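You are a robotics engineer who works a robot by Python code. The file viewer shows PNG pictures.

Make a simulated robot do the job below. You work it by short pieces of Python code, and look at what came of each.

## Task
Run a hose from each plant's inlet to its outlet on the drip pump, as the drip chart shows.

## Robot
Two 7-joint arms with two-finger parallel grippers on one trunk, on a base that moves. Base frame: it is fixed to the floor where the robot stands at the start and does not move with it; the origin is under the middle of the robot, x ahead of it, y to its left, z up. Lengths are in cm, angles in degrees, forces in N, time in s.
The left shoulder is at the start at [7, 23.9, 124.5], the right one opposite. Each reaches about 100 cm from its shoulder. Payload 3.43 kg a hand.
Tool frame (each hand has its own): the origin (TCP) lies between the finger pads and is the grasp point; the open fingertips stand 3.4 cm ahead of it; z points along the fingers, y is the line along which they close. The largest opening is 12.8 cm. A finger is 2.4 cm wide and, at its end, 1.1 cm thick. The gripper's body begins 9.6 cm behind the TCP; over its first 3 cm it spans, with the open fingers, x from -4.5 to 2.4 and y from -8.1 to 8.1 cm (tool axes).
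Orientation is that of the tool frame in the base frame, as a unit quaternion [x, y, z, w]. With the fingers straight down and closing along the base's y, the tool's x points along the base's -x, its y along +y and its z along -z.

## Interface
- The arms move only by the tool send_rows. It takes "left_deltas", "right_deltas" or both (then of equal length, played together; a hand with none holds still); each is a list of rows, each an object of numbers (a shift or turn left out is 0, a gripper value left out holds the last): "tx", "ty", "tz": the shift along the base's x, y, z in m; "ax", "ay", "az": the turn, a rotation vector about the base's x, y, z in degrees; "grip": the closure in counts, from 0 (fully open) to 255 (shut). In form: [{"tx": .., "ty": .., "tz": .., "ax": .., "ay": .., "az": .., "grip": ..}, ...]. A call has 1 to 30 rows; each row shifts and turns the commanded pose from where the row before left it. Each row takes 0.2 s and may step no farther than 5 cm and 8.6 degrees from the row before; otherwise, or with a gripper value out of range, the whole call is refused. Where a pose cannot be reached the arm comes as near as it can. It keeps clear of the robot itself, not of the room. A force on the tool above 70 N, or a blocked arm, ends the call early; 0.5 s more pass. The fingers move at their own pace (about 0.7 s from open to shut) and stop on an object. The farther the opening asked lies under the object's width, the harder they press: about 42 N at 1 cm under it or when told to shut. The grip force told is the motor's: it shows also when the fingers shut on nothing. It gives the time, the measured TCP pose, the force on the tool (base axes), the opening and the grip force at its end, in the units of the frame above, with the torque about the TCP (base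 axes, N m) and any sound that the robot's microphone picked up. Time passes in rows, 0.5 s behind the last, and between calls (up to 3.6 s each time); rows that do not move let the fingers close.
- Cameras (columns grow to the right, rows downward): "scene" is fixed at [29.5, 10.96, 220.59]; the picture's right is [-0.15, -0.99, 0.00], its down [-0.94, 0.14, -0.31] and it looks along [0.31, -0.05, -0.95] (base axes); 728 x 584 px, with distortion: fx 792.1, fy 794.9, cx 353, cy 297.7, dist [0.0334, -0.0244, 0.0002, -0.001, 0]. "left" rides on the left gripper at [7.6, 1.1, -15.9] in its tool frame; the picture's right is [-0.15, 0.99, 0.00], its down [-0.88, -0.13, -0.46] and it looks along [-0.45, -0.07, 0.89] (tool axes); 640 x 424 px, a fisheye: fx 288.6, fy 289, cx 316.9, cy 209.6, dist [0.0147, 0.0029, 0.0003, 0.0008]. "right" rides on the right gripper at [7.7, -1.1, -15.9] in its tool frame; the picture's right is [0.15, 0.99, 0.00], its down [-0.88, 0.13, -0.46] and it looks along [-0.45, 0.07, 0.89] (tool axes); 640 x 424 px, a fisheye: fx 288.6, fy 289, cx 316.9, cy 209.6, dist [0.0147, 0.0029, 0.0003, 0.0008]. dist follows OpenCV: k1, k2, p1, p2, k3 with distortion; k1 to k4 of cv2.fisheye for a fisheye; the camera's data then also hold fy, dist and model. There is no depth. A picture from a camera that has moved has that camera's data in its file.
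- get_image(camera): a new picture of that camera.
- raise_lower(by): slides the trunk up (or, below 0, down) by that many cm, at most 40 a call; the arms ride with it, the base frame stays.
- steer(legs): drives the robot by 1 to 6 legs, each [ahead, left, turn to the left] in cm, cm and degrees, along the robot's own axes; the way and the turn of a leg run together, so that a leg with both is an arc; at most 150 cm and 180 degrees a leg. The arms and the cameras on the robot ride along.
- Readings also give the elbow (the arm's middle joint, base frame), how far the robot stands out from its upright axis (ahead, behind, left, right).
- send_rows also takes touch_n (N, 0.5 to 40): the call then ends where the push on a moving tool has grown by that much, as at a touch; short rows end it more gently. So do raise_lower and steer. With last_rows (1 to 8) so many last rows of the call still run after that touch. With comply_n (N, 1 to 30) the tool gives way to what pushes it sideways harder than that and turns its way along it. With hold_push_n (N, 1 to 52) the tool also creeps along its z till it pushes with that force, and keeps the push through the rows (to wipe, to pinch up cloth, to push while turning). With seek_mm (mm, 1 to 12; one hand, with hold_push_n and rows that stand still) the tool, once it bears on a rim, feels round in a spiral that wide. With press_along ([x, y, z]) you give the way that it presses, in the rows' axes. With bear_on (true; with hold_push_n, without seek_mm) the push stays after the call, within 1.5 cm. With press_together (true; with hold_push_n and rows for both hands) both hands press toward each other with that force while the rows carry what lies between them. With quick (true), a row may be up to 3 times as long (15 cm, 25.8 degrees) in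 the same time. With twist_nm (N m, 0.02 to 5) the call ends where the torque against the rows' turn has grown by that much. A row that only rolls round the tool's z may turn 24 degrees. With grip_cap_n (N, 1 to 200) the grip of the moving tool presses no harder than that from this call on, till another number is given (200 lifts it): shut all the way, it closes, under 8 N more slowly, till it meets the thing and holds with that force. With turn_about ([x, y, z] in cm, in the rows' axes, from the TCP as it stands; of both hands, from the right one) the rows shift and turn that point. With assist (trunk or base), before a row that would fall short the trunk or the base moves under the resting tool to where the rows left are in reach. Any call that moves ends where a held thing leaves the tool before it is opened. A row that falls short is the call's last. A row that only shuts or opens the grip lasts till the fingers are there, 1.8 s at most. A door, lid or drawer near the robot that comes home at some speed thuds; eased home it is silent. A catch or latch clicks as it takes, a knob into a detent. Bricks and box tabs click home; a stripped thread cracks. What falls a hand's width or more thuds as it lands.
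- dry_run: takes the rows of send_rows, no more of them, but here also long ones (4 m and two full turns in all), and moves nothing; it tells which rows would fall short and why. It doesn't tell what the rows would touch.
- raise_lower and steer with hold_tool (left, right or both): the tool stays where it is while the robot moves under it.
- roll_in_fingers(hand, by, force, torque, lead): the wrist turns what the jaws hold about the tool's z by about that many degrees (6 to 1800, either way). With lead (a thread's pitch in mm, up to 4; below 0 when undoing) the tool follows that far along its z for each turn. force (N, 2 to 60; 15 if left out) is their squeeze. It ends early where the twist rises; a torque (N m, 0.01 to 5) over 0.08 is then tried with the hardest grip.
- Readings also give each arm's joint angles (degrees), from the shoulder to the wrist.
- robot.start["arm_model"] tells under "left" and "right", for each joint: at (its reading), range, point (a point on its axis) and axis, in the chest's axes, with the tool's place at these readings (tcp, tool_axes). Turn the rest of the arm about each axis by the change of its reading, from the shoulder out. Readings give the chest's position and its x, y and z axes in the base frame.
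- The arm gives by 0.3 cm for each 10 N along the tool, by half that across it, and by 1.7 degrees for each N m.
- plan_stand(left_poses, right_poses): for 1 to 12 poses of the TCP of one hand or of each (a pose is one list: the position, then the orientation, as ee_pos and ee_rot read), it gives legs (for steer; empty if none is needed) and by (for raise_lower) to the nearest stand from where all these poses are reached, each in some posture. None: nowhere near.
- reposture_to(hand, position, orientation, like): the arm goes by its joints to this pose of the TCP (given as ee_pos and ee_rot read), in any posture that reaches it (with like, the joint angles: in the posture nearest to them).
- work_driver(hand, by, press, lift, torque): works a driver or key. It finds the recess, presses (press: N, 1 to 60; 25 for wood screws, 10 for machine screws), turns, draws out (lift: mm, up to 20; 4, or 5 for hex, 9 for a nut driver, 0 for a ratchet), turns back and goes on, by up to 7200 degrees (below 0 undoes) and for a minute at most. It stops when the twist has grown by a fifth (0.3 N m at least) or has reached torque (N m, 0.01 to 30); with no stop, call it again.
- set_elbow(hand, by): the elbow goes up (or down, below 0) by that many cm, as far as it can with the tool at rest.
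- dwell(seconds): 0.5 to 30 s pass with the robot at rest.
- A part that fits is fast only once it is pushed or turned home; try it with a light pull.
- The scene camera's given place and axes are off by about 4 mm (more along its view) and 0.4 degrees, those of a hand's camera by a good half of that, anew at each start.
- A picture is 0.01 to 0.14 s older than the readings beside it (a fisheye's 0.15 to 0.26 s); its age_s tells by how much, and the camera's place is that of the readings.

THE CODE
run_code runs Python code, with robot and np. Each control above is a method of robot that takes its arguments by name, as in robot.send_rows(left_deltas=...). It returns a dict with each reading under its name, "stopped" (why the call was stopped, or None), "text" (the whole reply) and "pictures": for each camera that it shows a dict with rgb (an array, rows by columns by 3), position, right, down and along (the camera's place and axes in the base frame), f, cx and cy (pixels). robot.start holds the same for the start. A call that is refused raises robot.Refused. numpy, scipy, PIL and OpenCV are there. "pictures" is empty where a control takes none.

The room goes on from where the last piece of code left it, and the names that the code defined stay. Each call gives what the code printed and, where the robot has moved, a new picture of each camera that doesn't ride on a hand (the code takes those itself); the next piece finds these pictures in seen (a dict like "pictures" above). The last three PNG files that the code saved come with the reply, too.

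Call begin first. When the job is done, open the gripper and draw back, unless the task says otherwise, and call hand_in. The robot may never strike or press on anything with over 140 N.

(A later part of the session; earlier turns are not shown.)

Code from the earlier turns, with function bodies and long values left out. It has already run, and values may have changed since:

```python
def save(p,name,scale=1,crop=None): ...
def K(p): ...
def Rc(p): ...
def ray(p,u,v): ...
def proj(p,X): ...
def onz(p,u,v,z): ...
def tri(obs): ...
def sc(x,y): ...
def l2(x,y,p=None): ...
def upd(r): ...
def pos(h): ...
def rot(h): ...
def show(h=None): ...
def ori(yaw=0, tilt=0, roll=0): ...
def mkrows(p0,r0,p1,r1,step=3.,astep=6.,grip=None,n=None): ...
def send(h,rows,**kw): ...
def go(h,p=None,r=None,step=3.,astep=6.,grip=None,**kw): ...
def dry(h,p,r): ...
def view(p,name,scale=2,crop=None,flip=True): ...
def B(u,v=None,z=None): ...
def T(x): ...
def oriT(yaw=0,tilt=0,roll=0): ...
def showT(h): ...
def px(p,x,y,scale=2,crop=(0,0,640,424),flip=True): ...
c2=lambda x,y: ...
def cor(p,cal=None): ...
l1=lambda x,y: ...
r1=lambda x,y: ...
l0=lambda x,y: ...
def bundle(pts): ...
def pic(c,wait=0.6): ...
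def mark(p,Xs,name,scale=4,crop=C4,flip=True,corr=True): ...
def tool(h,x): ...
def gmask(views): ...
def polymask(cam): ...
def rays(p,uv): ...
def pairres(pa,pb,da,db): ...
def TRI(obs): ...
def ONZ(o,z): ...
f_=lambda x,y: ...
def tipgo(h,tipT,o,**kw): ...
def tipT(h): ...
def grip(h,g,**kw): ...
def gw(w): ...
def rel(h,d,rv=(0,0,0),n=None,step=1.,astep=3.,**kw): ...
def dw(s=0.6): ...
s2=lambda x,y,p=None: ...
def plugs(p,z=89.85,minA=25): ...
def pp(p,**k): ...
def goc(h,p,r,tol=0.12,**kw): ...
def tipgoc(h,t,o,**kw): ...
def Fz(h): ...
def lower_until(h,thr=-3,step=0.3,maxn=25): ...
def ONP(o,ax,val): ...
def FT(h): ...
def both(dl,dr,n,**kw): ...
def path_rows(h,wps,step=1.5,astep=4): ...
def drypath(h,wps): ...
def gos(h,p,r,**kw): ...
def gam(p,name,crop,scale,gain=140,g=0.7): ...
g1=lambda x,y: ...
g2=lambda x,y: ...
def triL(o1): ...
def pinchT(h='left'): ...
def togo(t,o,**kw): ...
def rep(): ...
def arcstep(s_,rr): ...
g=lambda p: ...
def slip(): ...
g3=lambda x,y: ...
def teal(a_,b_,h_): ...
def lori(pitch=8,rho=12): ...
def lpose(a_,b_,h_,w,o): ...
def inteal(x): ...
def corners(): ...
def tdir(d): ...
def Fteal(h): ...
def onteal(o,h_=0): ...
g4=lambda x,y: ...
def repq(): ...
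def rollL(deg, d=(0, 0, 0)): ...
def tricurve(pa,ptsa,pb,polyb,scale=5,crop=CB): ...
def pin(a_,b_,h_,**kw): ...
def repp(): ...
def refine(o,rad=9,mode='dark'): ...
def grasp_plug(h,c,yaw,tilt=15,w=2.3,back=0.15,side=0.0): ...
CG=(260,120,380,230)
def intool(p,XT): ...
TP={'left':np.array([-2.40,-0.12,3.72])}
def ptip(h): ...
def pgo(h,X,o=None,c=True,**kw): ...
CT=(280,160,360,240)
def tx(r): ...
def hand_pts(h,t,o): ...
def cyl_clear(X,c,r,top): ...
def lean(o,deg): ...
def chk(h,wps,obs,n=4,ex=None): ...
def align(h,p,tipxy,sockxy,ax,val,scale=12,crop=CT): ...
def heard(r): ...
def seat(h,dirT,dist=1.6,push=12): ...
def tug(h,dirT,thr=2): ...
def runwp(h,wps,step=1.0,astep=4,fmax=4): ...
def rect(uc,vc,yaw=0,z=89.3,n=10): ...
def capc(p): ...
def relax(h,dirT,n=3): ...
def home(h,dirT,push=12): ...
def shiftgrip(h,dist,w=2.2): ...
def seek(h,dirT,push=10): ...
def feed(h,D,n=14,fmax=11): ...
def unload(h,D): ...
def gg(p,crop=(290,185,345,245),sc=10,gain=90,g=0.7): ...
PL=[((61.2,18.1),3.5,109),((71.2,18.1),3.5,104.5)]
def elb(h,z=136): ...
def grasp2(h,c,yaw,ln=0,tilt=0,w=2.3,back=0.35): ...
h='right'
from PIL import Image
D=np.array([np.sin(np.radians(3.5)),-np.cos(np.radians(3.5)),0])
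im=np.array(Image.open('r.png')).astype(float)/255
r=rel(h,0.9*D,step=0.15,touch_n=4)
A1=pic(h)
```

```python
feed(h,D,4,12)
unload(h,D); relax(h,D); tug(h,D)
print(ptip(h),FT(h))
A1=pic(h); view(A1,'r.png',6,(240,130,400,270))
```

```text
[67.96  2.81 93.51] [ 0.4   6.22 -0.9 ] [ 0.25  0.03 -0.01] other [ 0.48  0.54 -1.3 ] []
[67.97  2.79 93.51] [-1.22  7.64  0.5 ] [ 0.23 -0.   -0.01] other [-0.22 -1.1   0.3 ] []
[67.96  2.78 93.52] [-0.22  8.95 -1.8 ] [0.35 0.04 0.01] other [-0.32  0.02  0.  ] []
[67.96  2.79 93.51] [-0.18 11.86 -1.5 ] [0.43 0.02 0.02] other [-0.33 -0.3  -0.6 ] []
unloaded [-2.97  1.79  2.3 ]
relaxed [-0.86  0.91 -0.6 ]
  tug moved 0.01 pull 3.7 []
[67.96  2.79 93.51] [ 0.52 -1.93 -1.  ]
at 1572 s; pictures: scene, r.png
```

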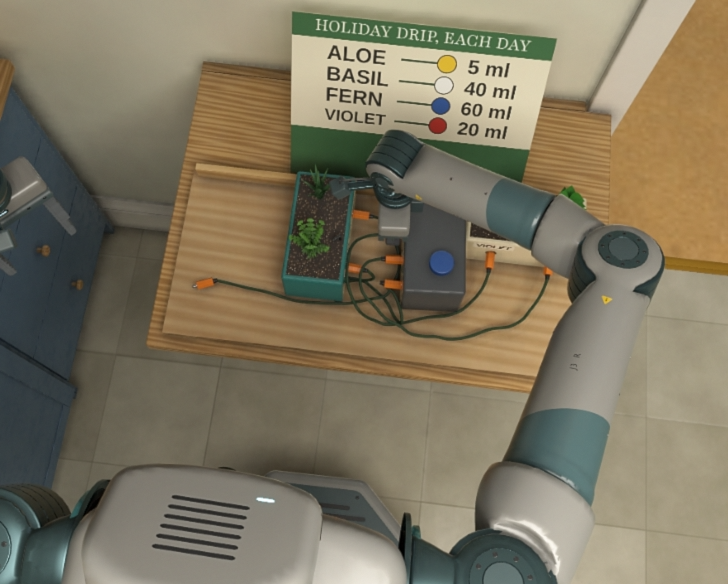

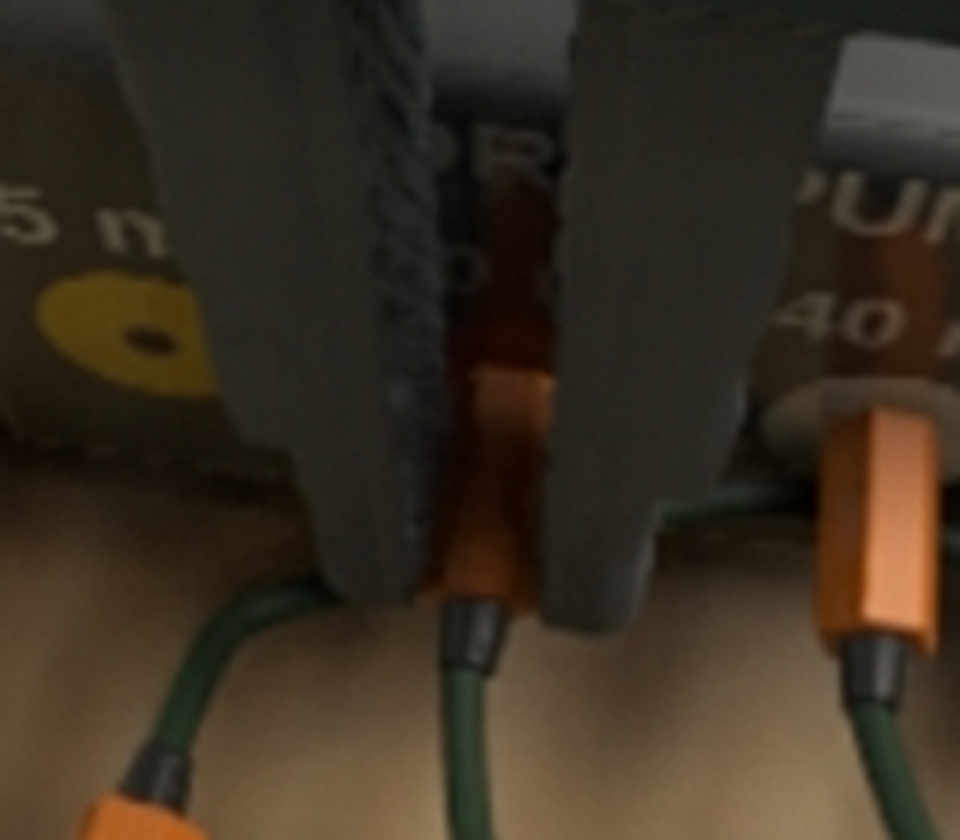

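```python
rel(h,[0,0,-0.1],n=2); dw(0.5); print(FT(h))
grip(h,gw(1.7)); dw(0.5); print(FT(h)); grip(h,gw(2.1)); dw(0.5); print(FT(h))
r=rel(h,[0,0.2,6],step=0.6); dw(0.5); showT(h); print(heard(r))
rel(h,[0,0,3],step=1); 
A1=pic(h); view(A1,'r.png',3,(140,80,520,330))
```

```text
[-0.44 -1.46  1.7 ]
[-0.25 -1.   -0.2 ]
[-0.14  0.9   0.5 ]
right T [ 67.77   5.32 102.08] z [ 0.   -0.03 -1.  ] x [-0.06  1.   -0.03] F [-0.67 -0.59  0.8 ] Tq [ 0.01  0.02 -0.01] w 2.15 gf 0.0 
   q [79.2, 26.0, -93.1, 91.4, -100.9, 83.7, -26.6] elbT [ 50.8  -23.44 131.05] 
[]
at 1581 s; pictures: scene, r.png
```

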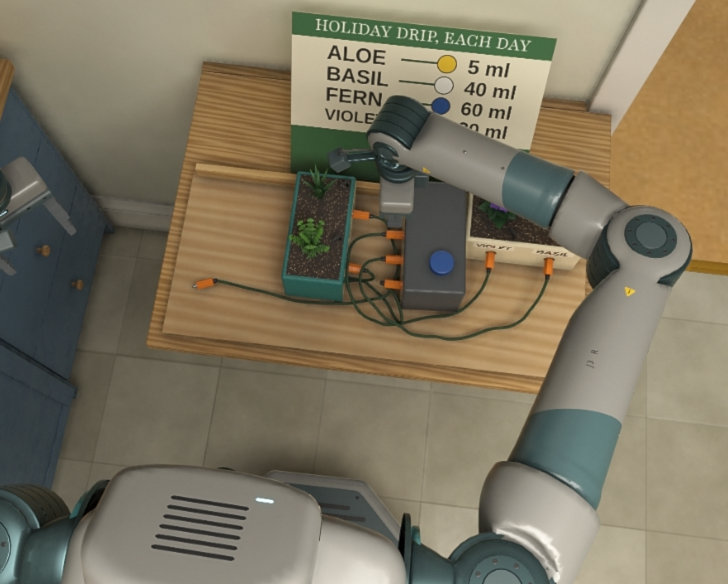

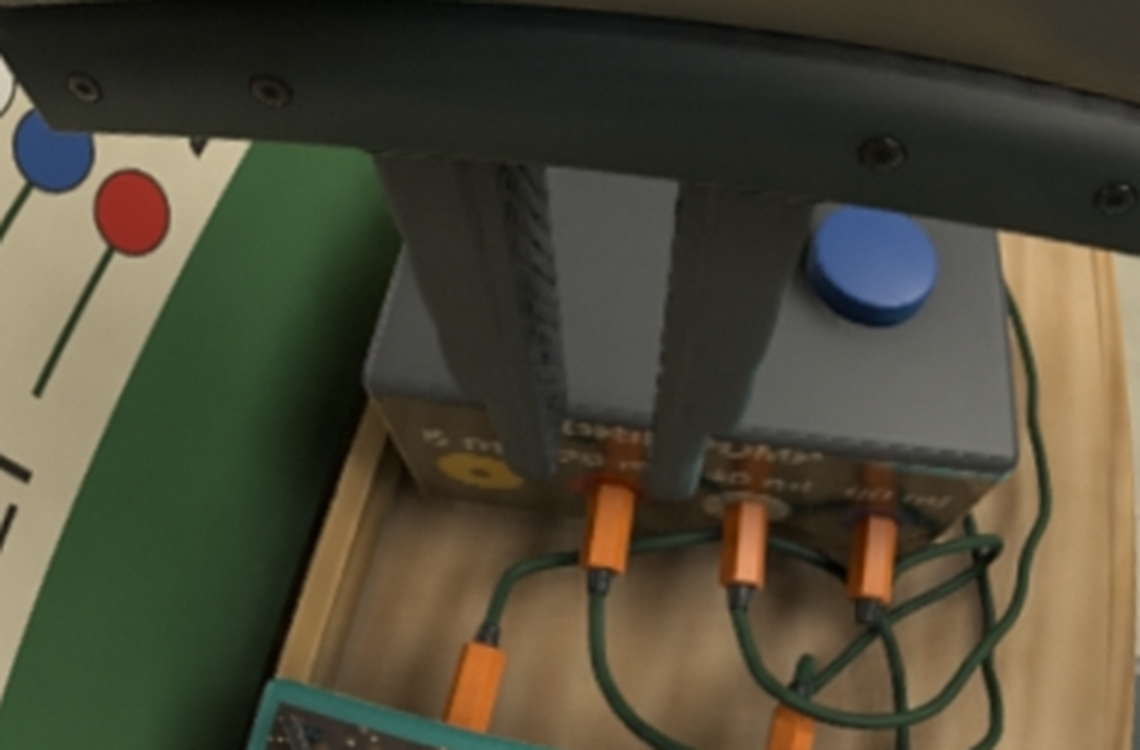

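```python
grip(h,gw(8))
w=[((60,6,103),oriT(-80,0)),((53,6,102),oriT(-20,0)),((53,8,101),oriT(0,0))]
print(drypath(h,w))
print(runwp(h,w,step=1.5,astep=6)); showT(h)
A1=pic(h); view(A1,'r.png',4,(150,110,490,400))
S=pic('scene'); view(S,'s.png',4,(180,180,580,380),flip=False)
```

```text
every row is in reach
[ 59.95   6.03 102.93] [-0.41 -0.01  0.2 ] 7.94
[ 53.06   6.05 102.15] [-0.74 -0.72 -0.7 ] 7.94
[ 53.02   7.8  100.97] [-0.73  0.42  0.7 ] 7.94
True
right T [ 53.03   7.8  104.37] z [-0. -0. -1.] x [-1.    0.01  0.  ] F [-0.73  0.42  0.7 ] Tq [-0.02  0.01  0.01] w 7.94 gf 0.2 
   q [82.9, 29.1, -98.8, 119.7, -101.7, 82.5, -87.7] elbT [ 50.41 -25.77 133.12]
at 1590 s; pictures: scene, r.png, s.png
```

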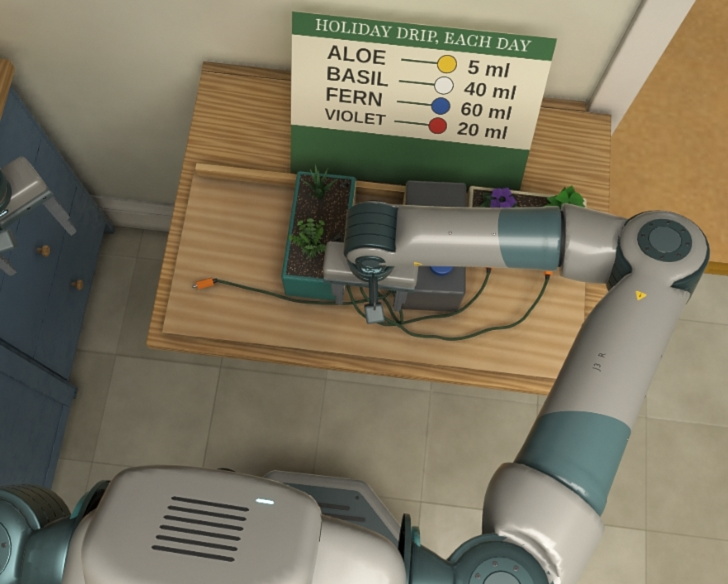

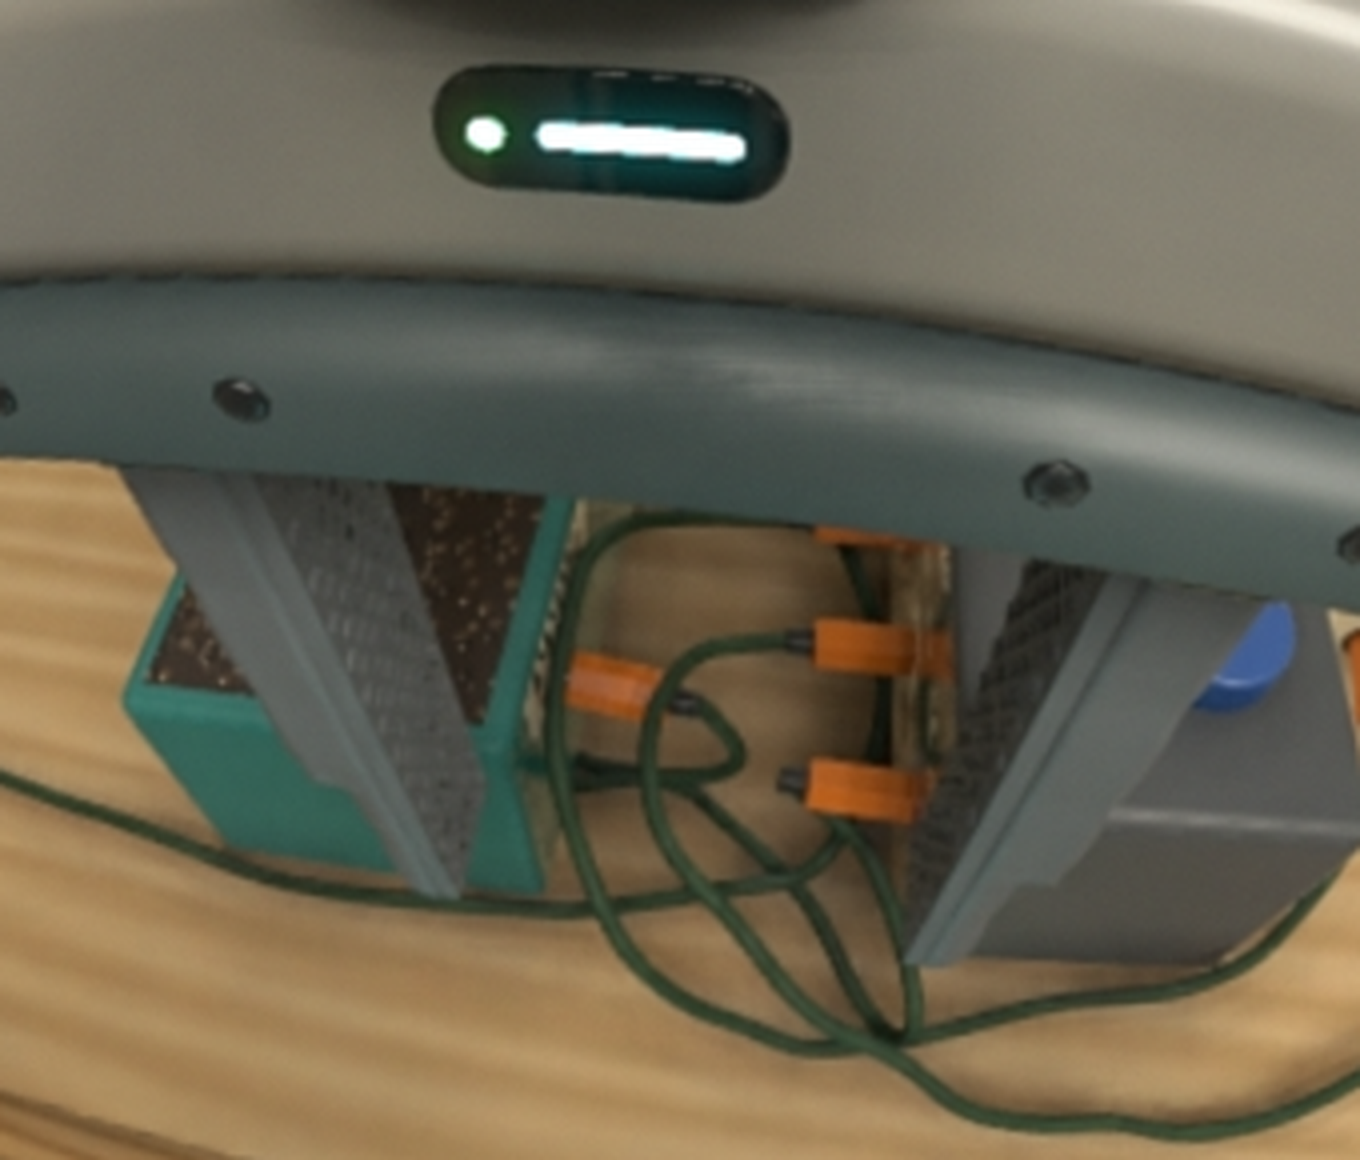

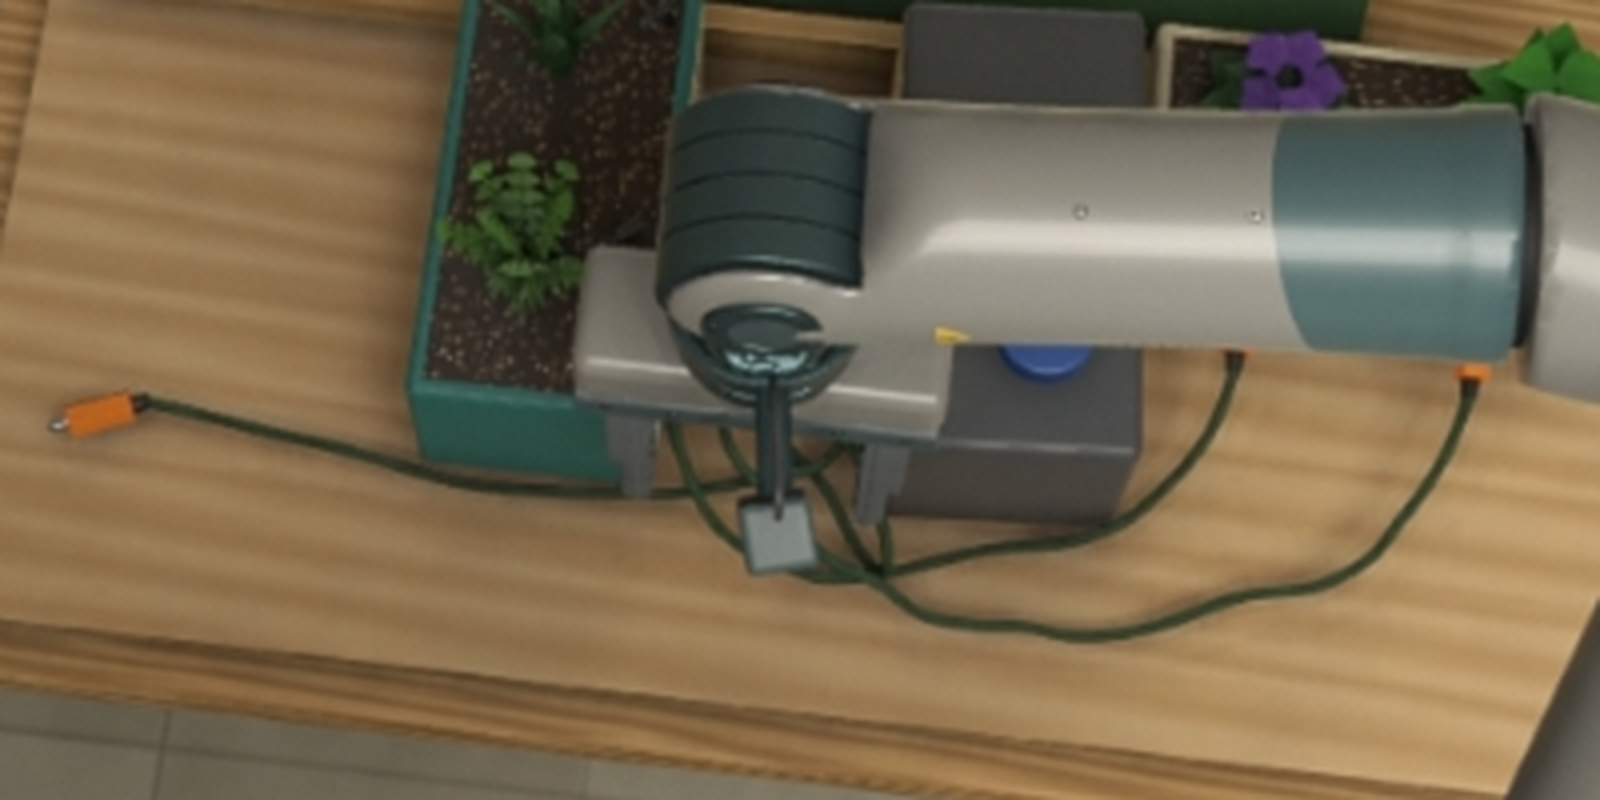

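```python
grip(h,gw(3.6))
w=[((49.5,14,101),oriT(30,0)),((49.5,24,101),oriT(60,0)),((55.5,35.5,96),oriT(78,0))]
print(drypath(h,w)); chk(h,w,PL,3)
print(runwp(h,w,step=1.5,astep=5)); showT(h)
RG=pic(h); view(RG,'r.png',6,(240,130,400,270))
```

```text
every row is in reach
[ 51.87   9.87 101.  ] [np.float64(5.6), np.float64(15.6)] tip [ 54.08  10.23 101.57] 
[ 50.69  11.94 101.  ] [np.float64(6.4), np.float64(16.4)] tip [ 52.79  12.68 101.57] 
[ 49.5  14.  101. ] [np.float64(6.5), np.float64(16.0)] tip [ 51.44  15.1  101.57] 
[ 49.5   17.33 101.  ] [np.float64(5.2), np.float64(13.9)] tip [ 51.22  18.75 101.57] 
[ 49.5   20.67 101.  ] [np.float64(5.0), np.float64(13.2)] tip [ 50.95  22.36 101.57] 
[ 49.5  24.  101. ] [np.float64(5.2), np.float64(13.9)] tip [ 50.63  25.92 101.57] 
[51.5  27.83 99.33] [np.float64(3.8), np.float64(13.0)] tip [52.43 29.87 99.9 ] 
[53.5  31.67 97.67] [np.float64(5.6), np.float64(12.1)] tip [54.21 33.78 98.24] 
[55.5 35.5 96. ] [np.float64(8.0), np.float64(13.0)] tip [55.98 37.68 96.57] 
[ 49.33  14.12 100.85] [-0.46  0.19  0.2 ] 3.62
[ 49.55  24.07 101.12] [ 0.41  0.01 -0.1 ] 3.62
[55.55 35.68 96.03] [ 1.27  0.65 -0.2 ] 3.62
True
right T [55.54 35.69 99.43] z [ 0. -0. -1.] x [-0.21 -0.98  0.  ] F [ 1.27  0.65 -0.2 ] Tq [-0.   -0.03 -0.02] w 3.62 gf 0.0 
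   q [80.1, -9.3, -102.1, 80.3, -98.2, 78.2, -166.5] elbT [ 52.7    2.2  130.45]
at 1599 s; pictures: scene, r.png
```

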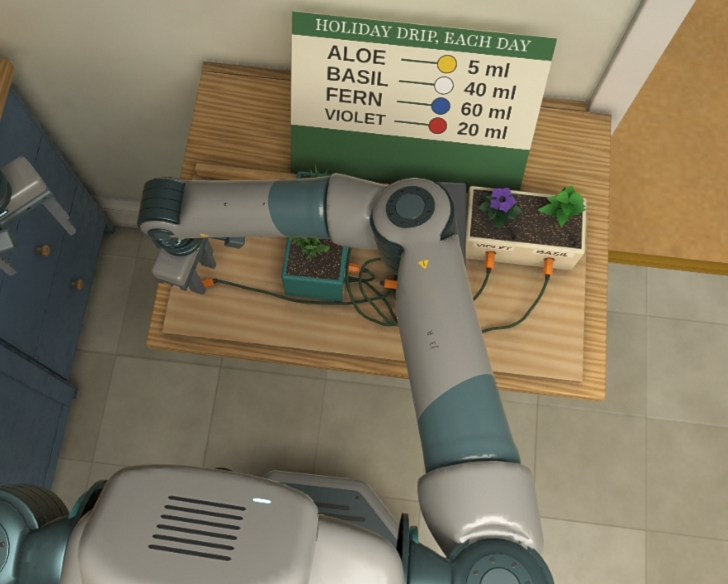

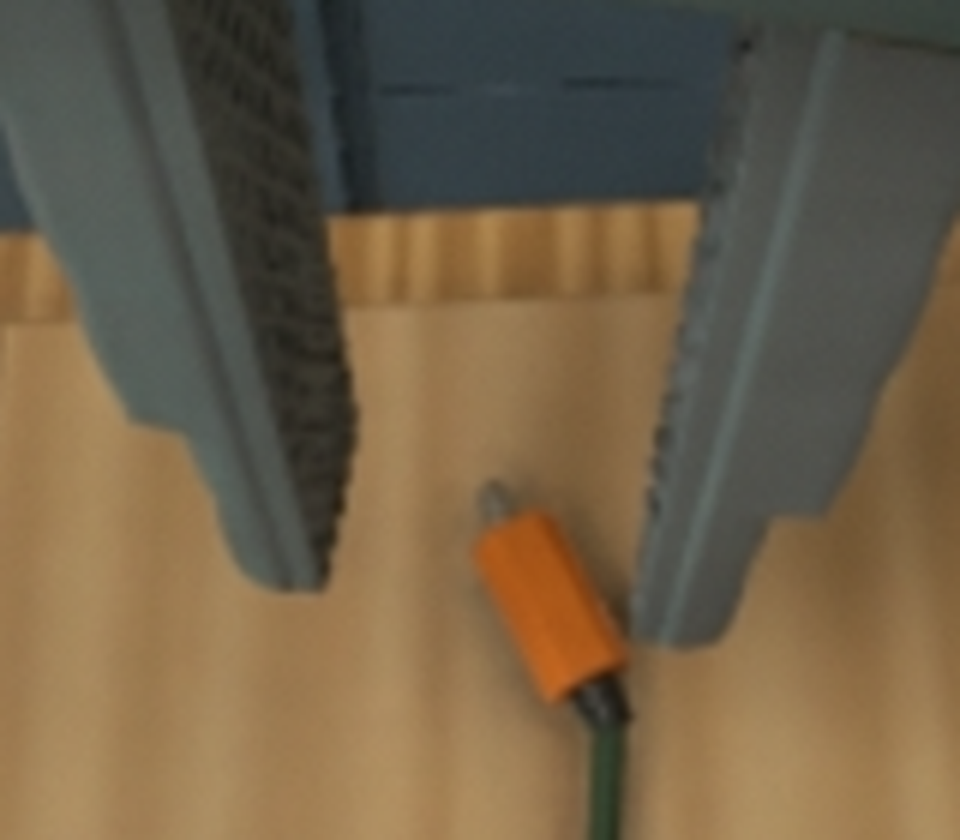

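```python
cr=(240,130,400,270)
tipP=ONZ(px(RG,492,497,6,cr),89.85); cen=ONZ(px(RG,552,608,6,cr),89.85); boot=ONZ(px(RG,606,718,6,cr),89.7); hs=ONZ(px(RG,603,835,6,cr),89.5)
print(tipP,cen,boot,hs, np.degrees(np.arctan2(*(tipP-boot)[[1,0]])), np.degrees(np.arctan2(*(boot-hs)[[1,0]])), np.linalg.norm(cen-boot), np.linalg.norm(tipP-boot))
```

```text
[55.55 38.39 89.85] [56.38 36.45 89.85] [57.09 34.66 89.7 ] [56.91 32.86 89.5 ] 112.41482504836074 84.3760911119483 1.9394596178902352 4.04290205926129
at 1599 s; pictures: none, as the robot has not moved
```

```python
grip(h,gw(4.8))
tipgoc(h,(56.9,36.4,92),oriT(79,0)); dw(0.5); showT(h)
tipgo(h,(56.9,36.4,89.75),oriT(79,0),step=0.4); dw(0.5); print(tipT(h),FT(h))
rel(h,[0,0,89.5-tipT(h)[2]],step=0.15); dw(0.5); print(tipT(h),FT(h))
for wv in [4.0,3.3,2.7,2.2,1.8]:
    grip(h,gw(wv))
showT(h)
RG=pic(h); view(RG,'r.png',10,CG)
```

```text
right T [56.77 36.29 95.48] z [ 0.  0. -1.] x [-0.19 -0.98 -0.  ] F [ 0.8   0.11 -0.2 ] Tq [0.01 0.04 0.01] w 4.8 gf 0.0 
   q [76.9, -11.1, -104.1, 74.0, -99.8, 75.4, -170.9] elbT [ 52.16   3.96 128.47] 
go err 0.54 0.6
[56.95 36.29 90.25] [ 0.95 -0.47 -0.2 ]
[56.88 36.38 89.27] [ 0.41  0.01 -0.5 ]
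right T [56.99 36.39 92.81] z [-0. -0. -1.] x [-0.19 -0.98  0.  ] F [0.75 0.3  0.6 ] Tq [ 0.   -0.01 -0.02] w 1.81 gf 0.1 
   q [80.1, -14.1, -114.7, 70.3, -92.1, 65.9, -171.9] elbT [ 51.65   5.66 130.67]
at 1613 s; pictures: scene, r.png
```

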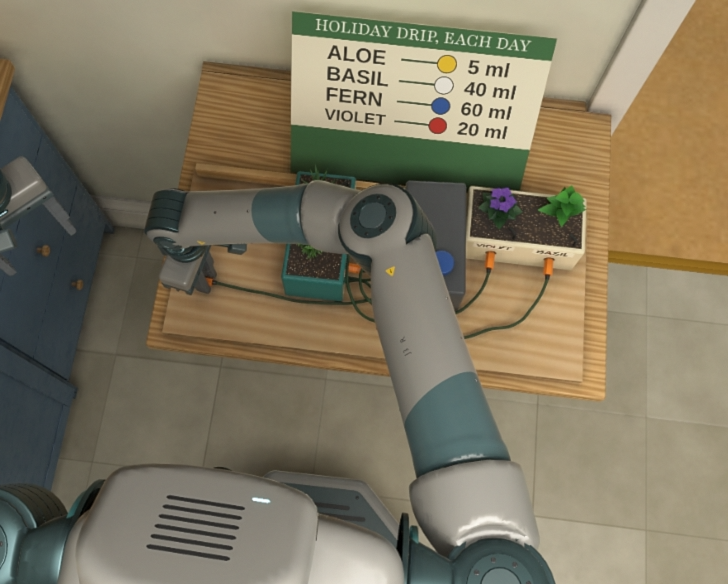

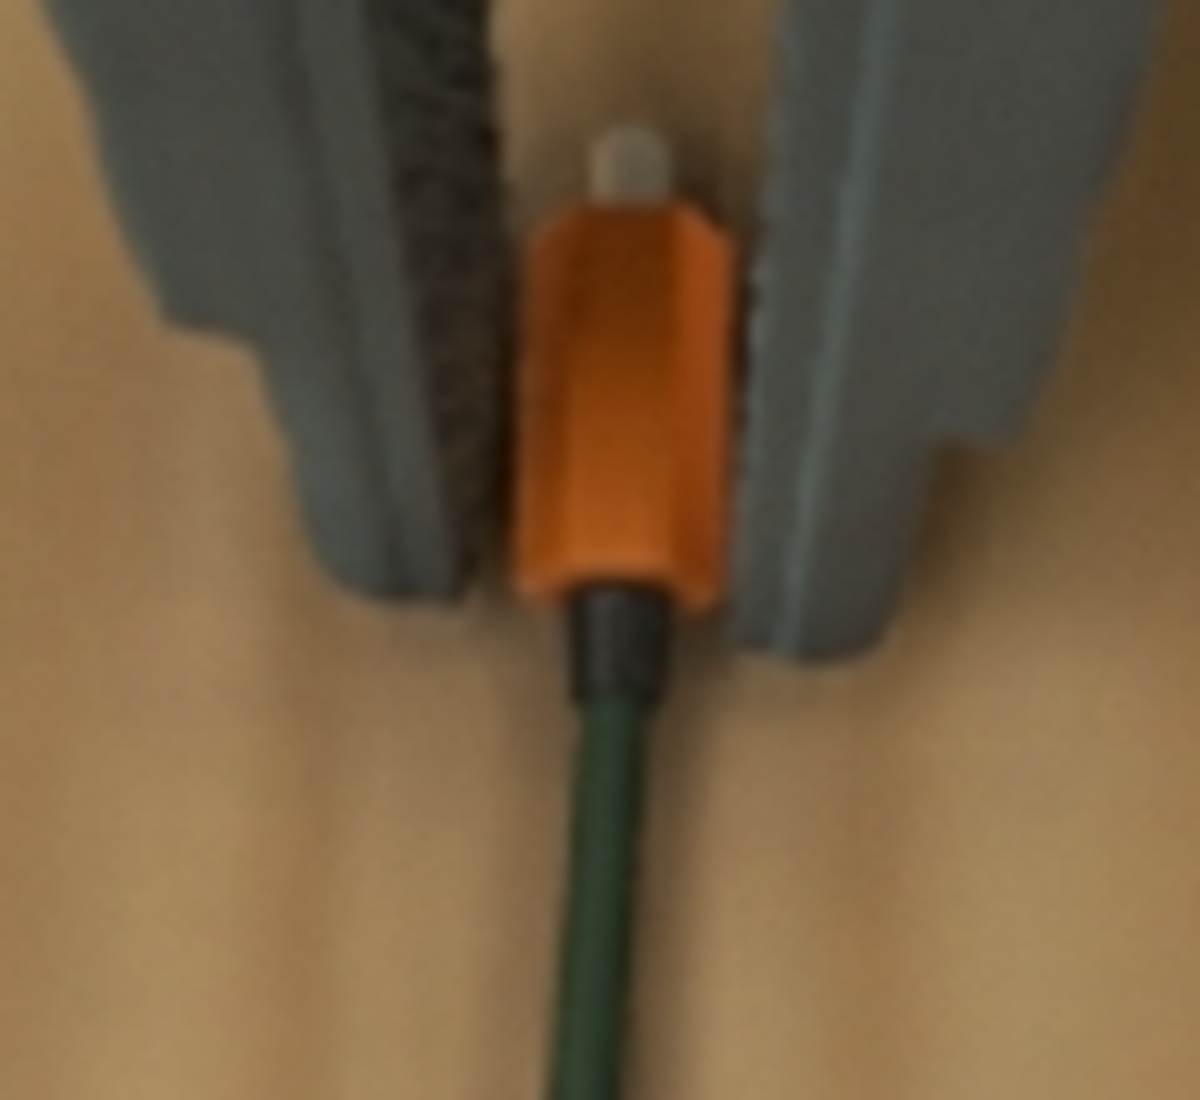

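```python
grip(h,255); showT(h)
RG=pic(h); view(RG,'r.png',10,CG)
```

```text
right T [56.97 36.41 92.79] z [-0.    0.01 -1.  ] x [-0.19 -0.98 -0.01] F [ 0.03 -0.51  0.8 ] Tq [ 0.01 -0.01  0.04] w 1.36 gf 41.8 
   q [80.0, -13.8, -114.6, 70.8, -92.2, 65.5, -171.8] elbT [ 51.87   5.71 130.1 ]
at 1614 s; pictures: scene, r.png
```

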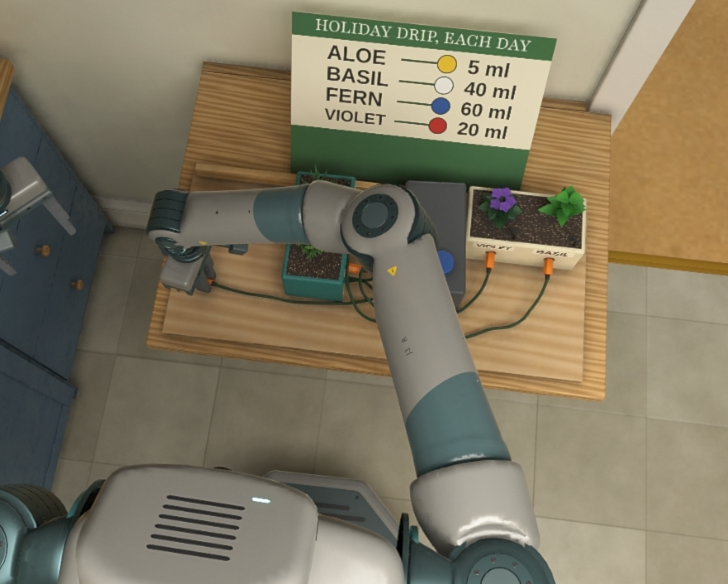

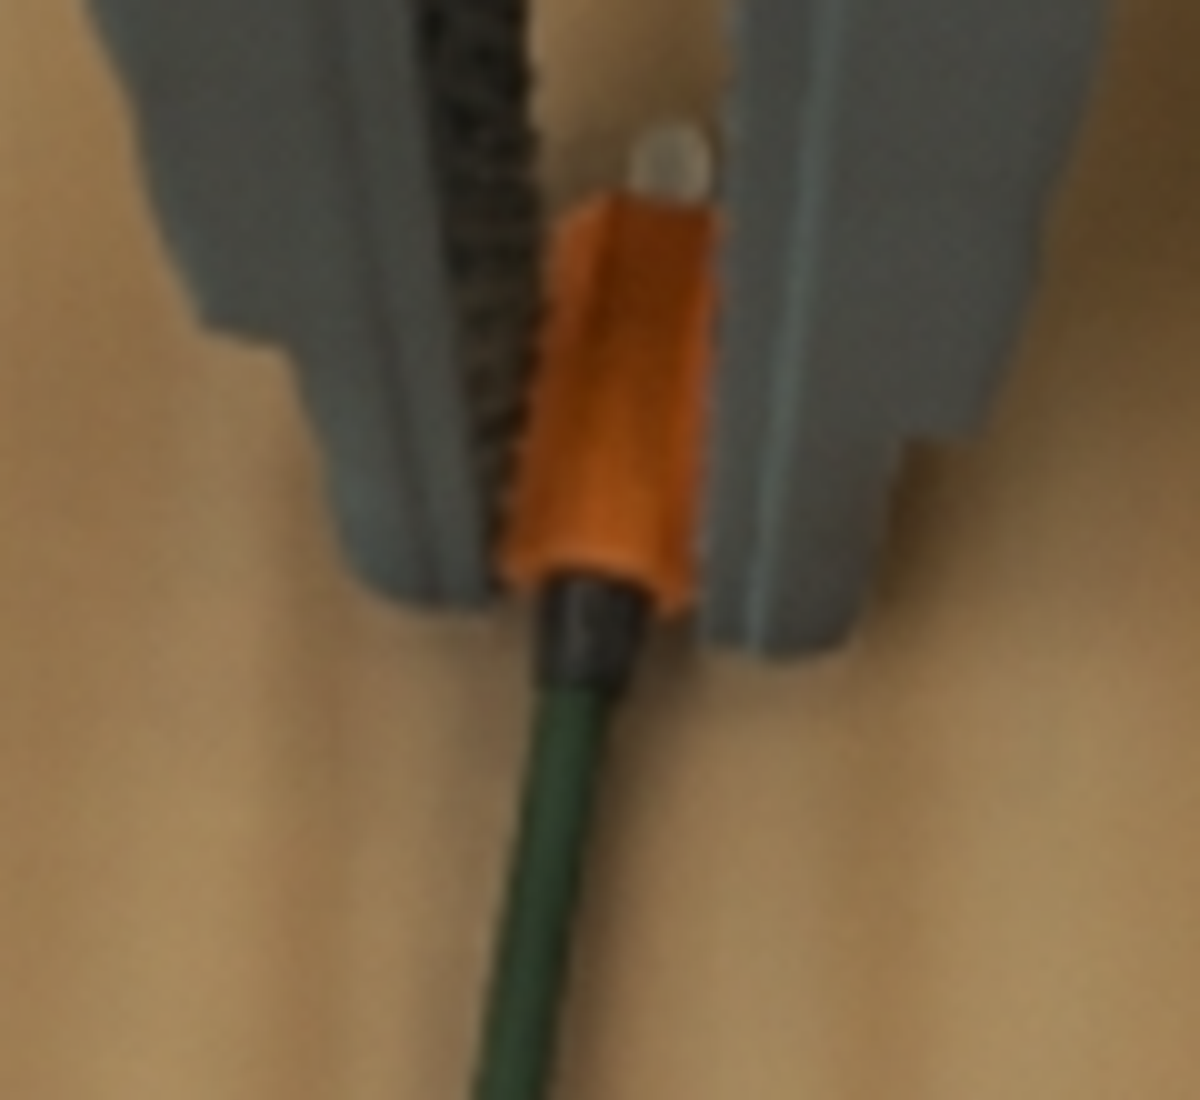

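```python
TP[h]=intool(RG,ONZ(px(RG,671,160,10,CG),89.85)); print(TP[h])
rel(h,[0,-0.5,3],step=0.6); dw(0.5)
w=[((53.5,33,96),oriT(72,0)),((50.5,27,98),oriT(68,0)),((49.5,19,98.5),oriT(55,0)),((50.5,11,98.5),oriT(30,0))]
print(drypath(h,w)); chk(h,w,PL,2)
print(runwp(h,w,step=1.0,astep=4)); showT(h)
RG=pic(h); view(RG,'r.png',2)
```

```text
[-2.35  0.16  2.95]
every row is in reach
[55.3  34.47 94.2 ] [np.float64(6.3), np.float64(11.6)] tip [55.73 36.79 94.65] 
[53.5 33.  96. ] [np.float64(6.6), np.float64(12.1)] tip [54.08 35.29 96.45] 
[52. 30. 97.] [np.float64(3.9), np.float64(12.0)] tip [52.66 32.27 97.45] 
[50.5 27.  98. ] [np.float64(2.8), np.float64(12.7)] tip [51.23 29.24 98.45] 
[50.   23.   98.25] [np.float64(2.3), np.float64(11.6)] tip [50.98 25.14 98.7 ] 
[49.5 19.  98.5] [np.float64(2.5), np.float64(11.4)] tip [50.72 21.02 98.95] 
[50.  15.  98.5] [np.float64(3.4), np.float64(12.5)] tip [51.63 16.71 98.95] 
[50.5 11.  98.5] [np.float64(5.4), np.float64(15.2)] tip [52.46 12.31 98.95] 
[53.44 33.08 95.88] [ 0.08  0.85 -0.4 ] 1.36
go err 0.41 0.2
[50.53 26.72 98.33] [ 0.08 -0.29  0.  ] 1.36
[49.54 19.19 98.34] [-1.15  0.83  0.  ] 1.36
[50.4  10.91 98.5 ] [-0.41 -0.01 -0.5 ] 1.36
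True
right T [ 50.39  10.9  101.9 ] z [ 0.  0. -1.] x [-0.87 -0.5  -0.  ] F [-0.41 -0.01 -0.5 ] Tq [0.01 0.   0.03] w 1.36 gf 42.3 
   q [93.7, 20.4, -116.8, 120.7, -101.0, 66.2, -107.9] elbT [ 52.83 -19.8  139.8 ]
at 1628 s; pictures: scene, r.png
```

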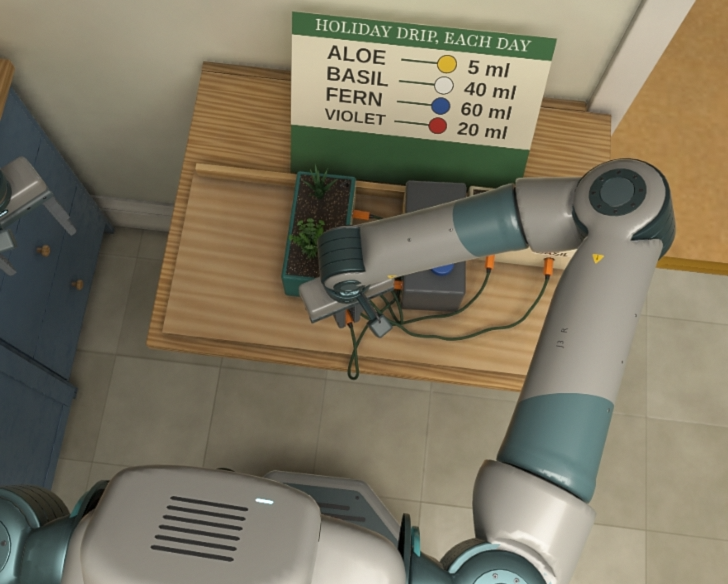

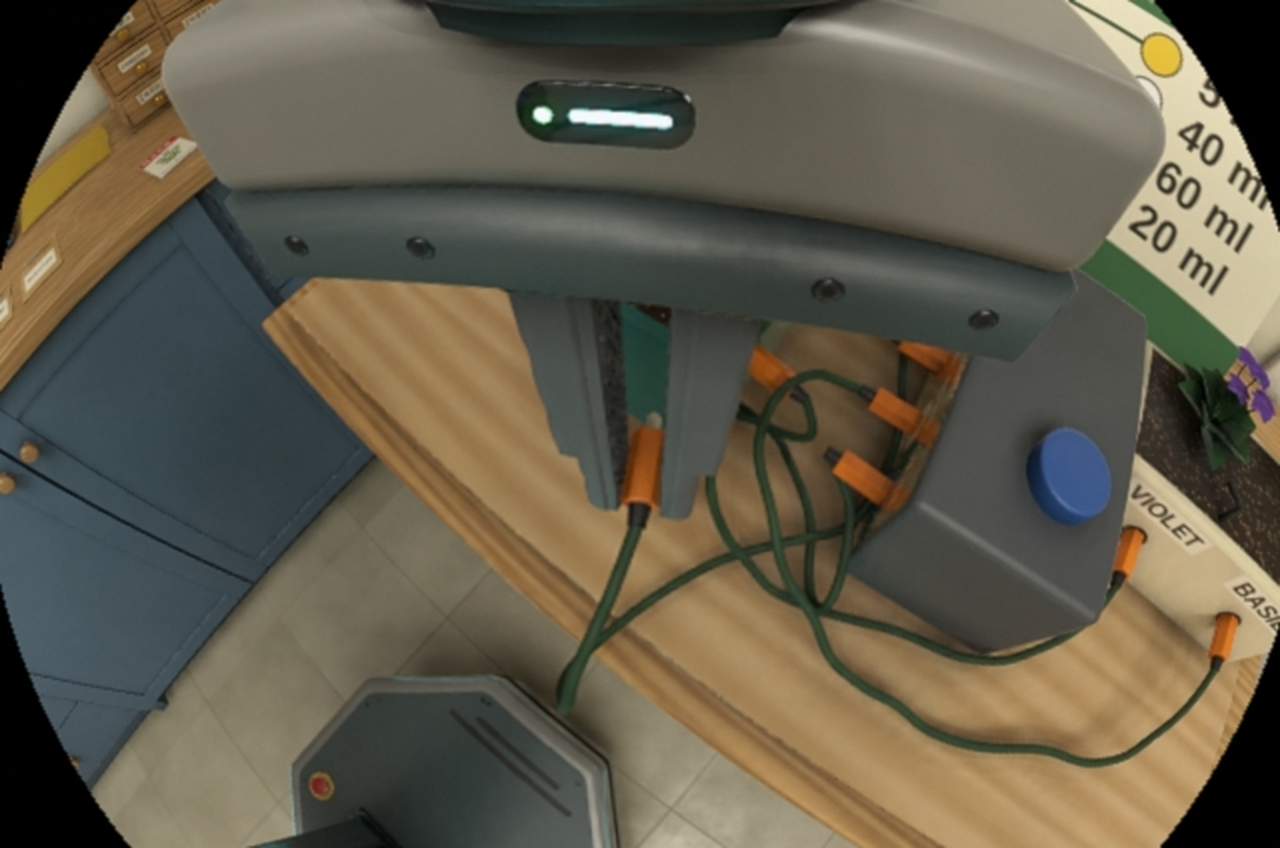

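```python
w=[((54,7,98.5),oriT(-20,0)),((58.5,7,98.5),oriT(-55,0)),((63,7.2,98.5),oriT(-70,0))]
print(runwp(h,w,step=1.0,astep=4)); showT(h)
RG=pic(h); view(RG,'r.png',3,(140,120,560,420))
```

```text
[54.17  7.05 98.63] [-0.53 -0.35  0.2 ] 1.36
[58.28  7.03 98.4 ] [0.14 0.24 0.3 ] 1.36
[63.09  7.18 98.61] [-0.57  0.57 -0.3 ] 1.36
True
right T [ 63.09   7.18 102.01] z [-0. -0. -1.] x [-0.34  0.94 -0.  ] F [-0.57  0.57 -0.3 ] Tq [-0.01  0.04 -0.01] w 1.36 gf 42.1 
   q [89.3, 25.0, -109.1, 100.4, -94.5, 71.1, -33.6] elbT [ 51.86 -23.13 137.02]
at 1637 s; pictures: scene, r.png
```

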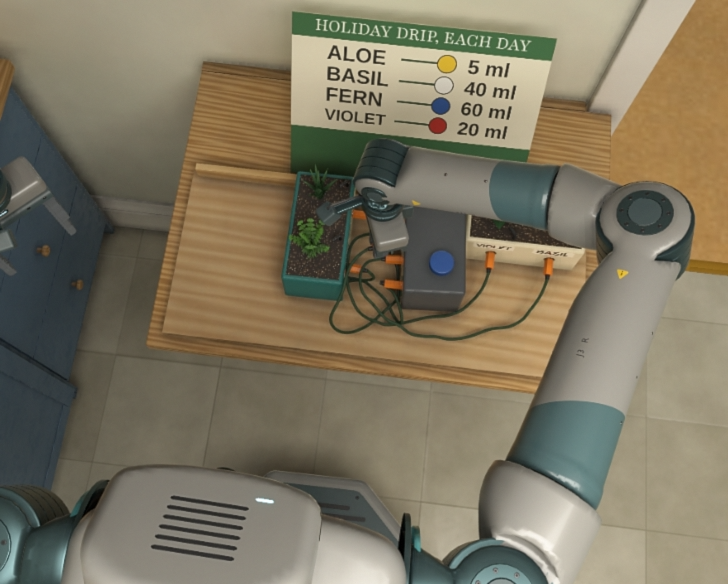

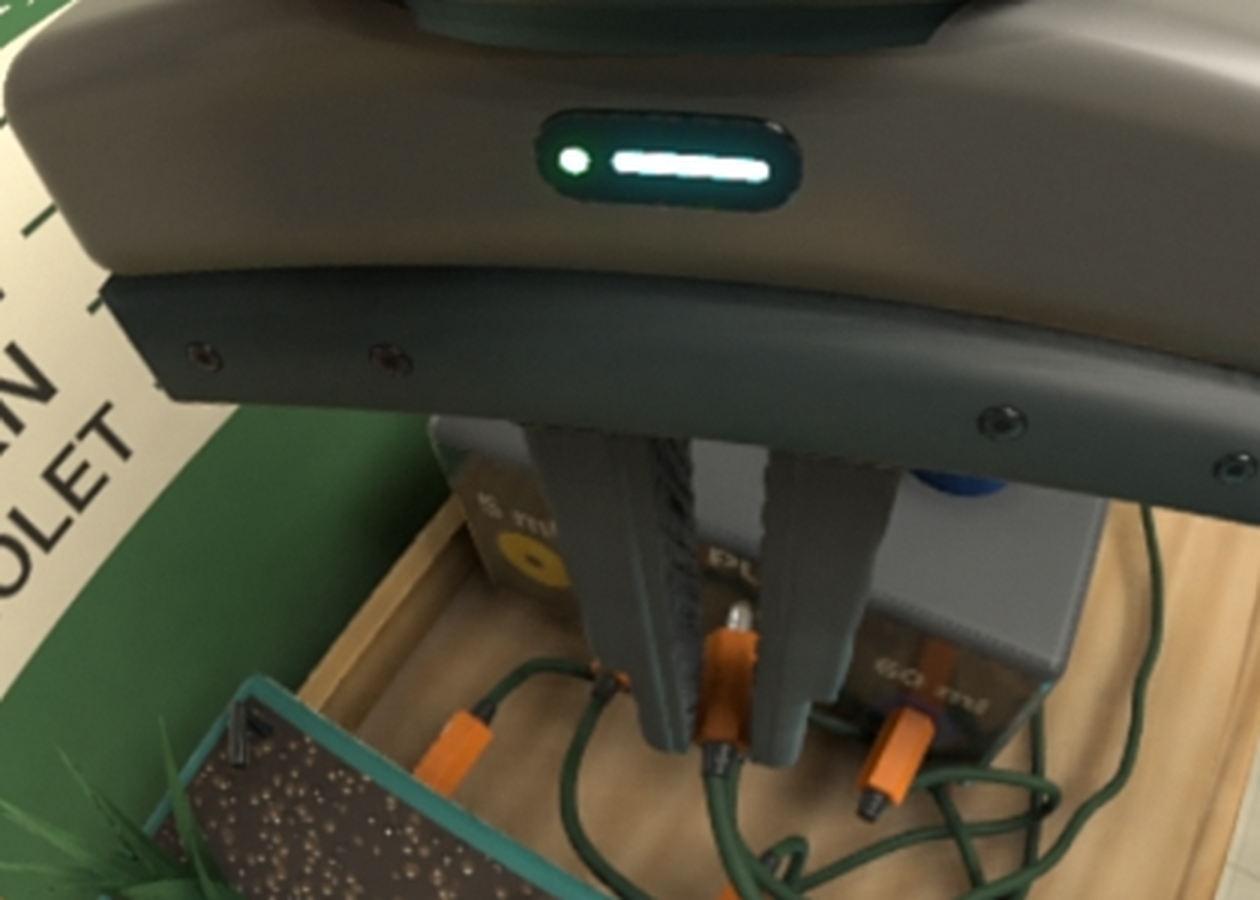

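```python
w=[((66,7.0,98.2),oriT(-76,0)),((68.5,7.0,98),oriT(-80,0)),((70.7,7.0,97.7),oriT(-84,0)),((72.5,7.0,97.3),oriT(-86.5,0))]
print(runwp(h,w,step=0.6,astep=3,fmax=2.5)); showT(h)
RG=pic(h); view(RG,'r.png',3,(140,120,560,420))
S=pic('scene'); view(S,'s.png',5,(270,150,490,350),flip=False)
```

```text
[66.05  6.91 98.31] [-0.39  0.31  0.  ] 1.36
[68.51  7.23 97.89] [ 0.88 -0.59 -0.8 ] 1.36
[70.73  6.83 97.78] [-0.21 -0.37 -0.3 ] 1.36
[72.51  6.82 97.15] [ 0.11 -0.8   0.3 ] 1.36
True
right T [ 72.53   6.85 100.55] z [-0.   -0.01 -1.  ] x [-0.06  1.   -0.01] F [ 0.11 -0.8   0.3 ] Tq [0.03 0.04 0.07] w 1.36 gf 42.0 
   q [86.1, 19.4, -106.5, 78.2, -90.0, 72.0, -34.3] elbT [ 53.15 -18.95 134.72]
at 1645 s; pictures: scene, r.png, s.png
```

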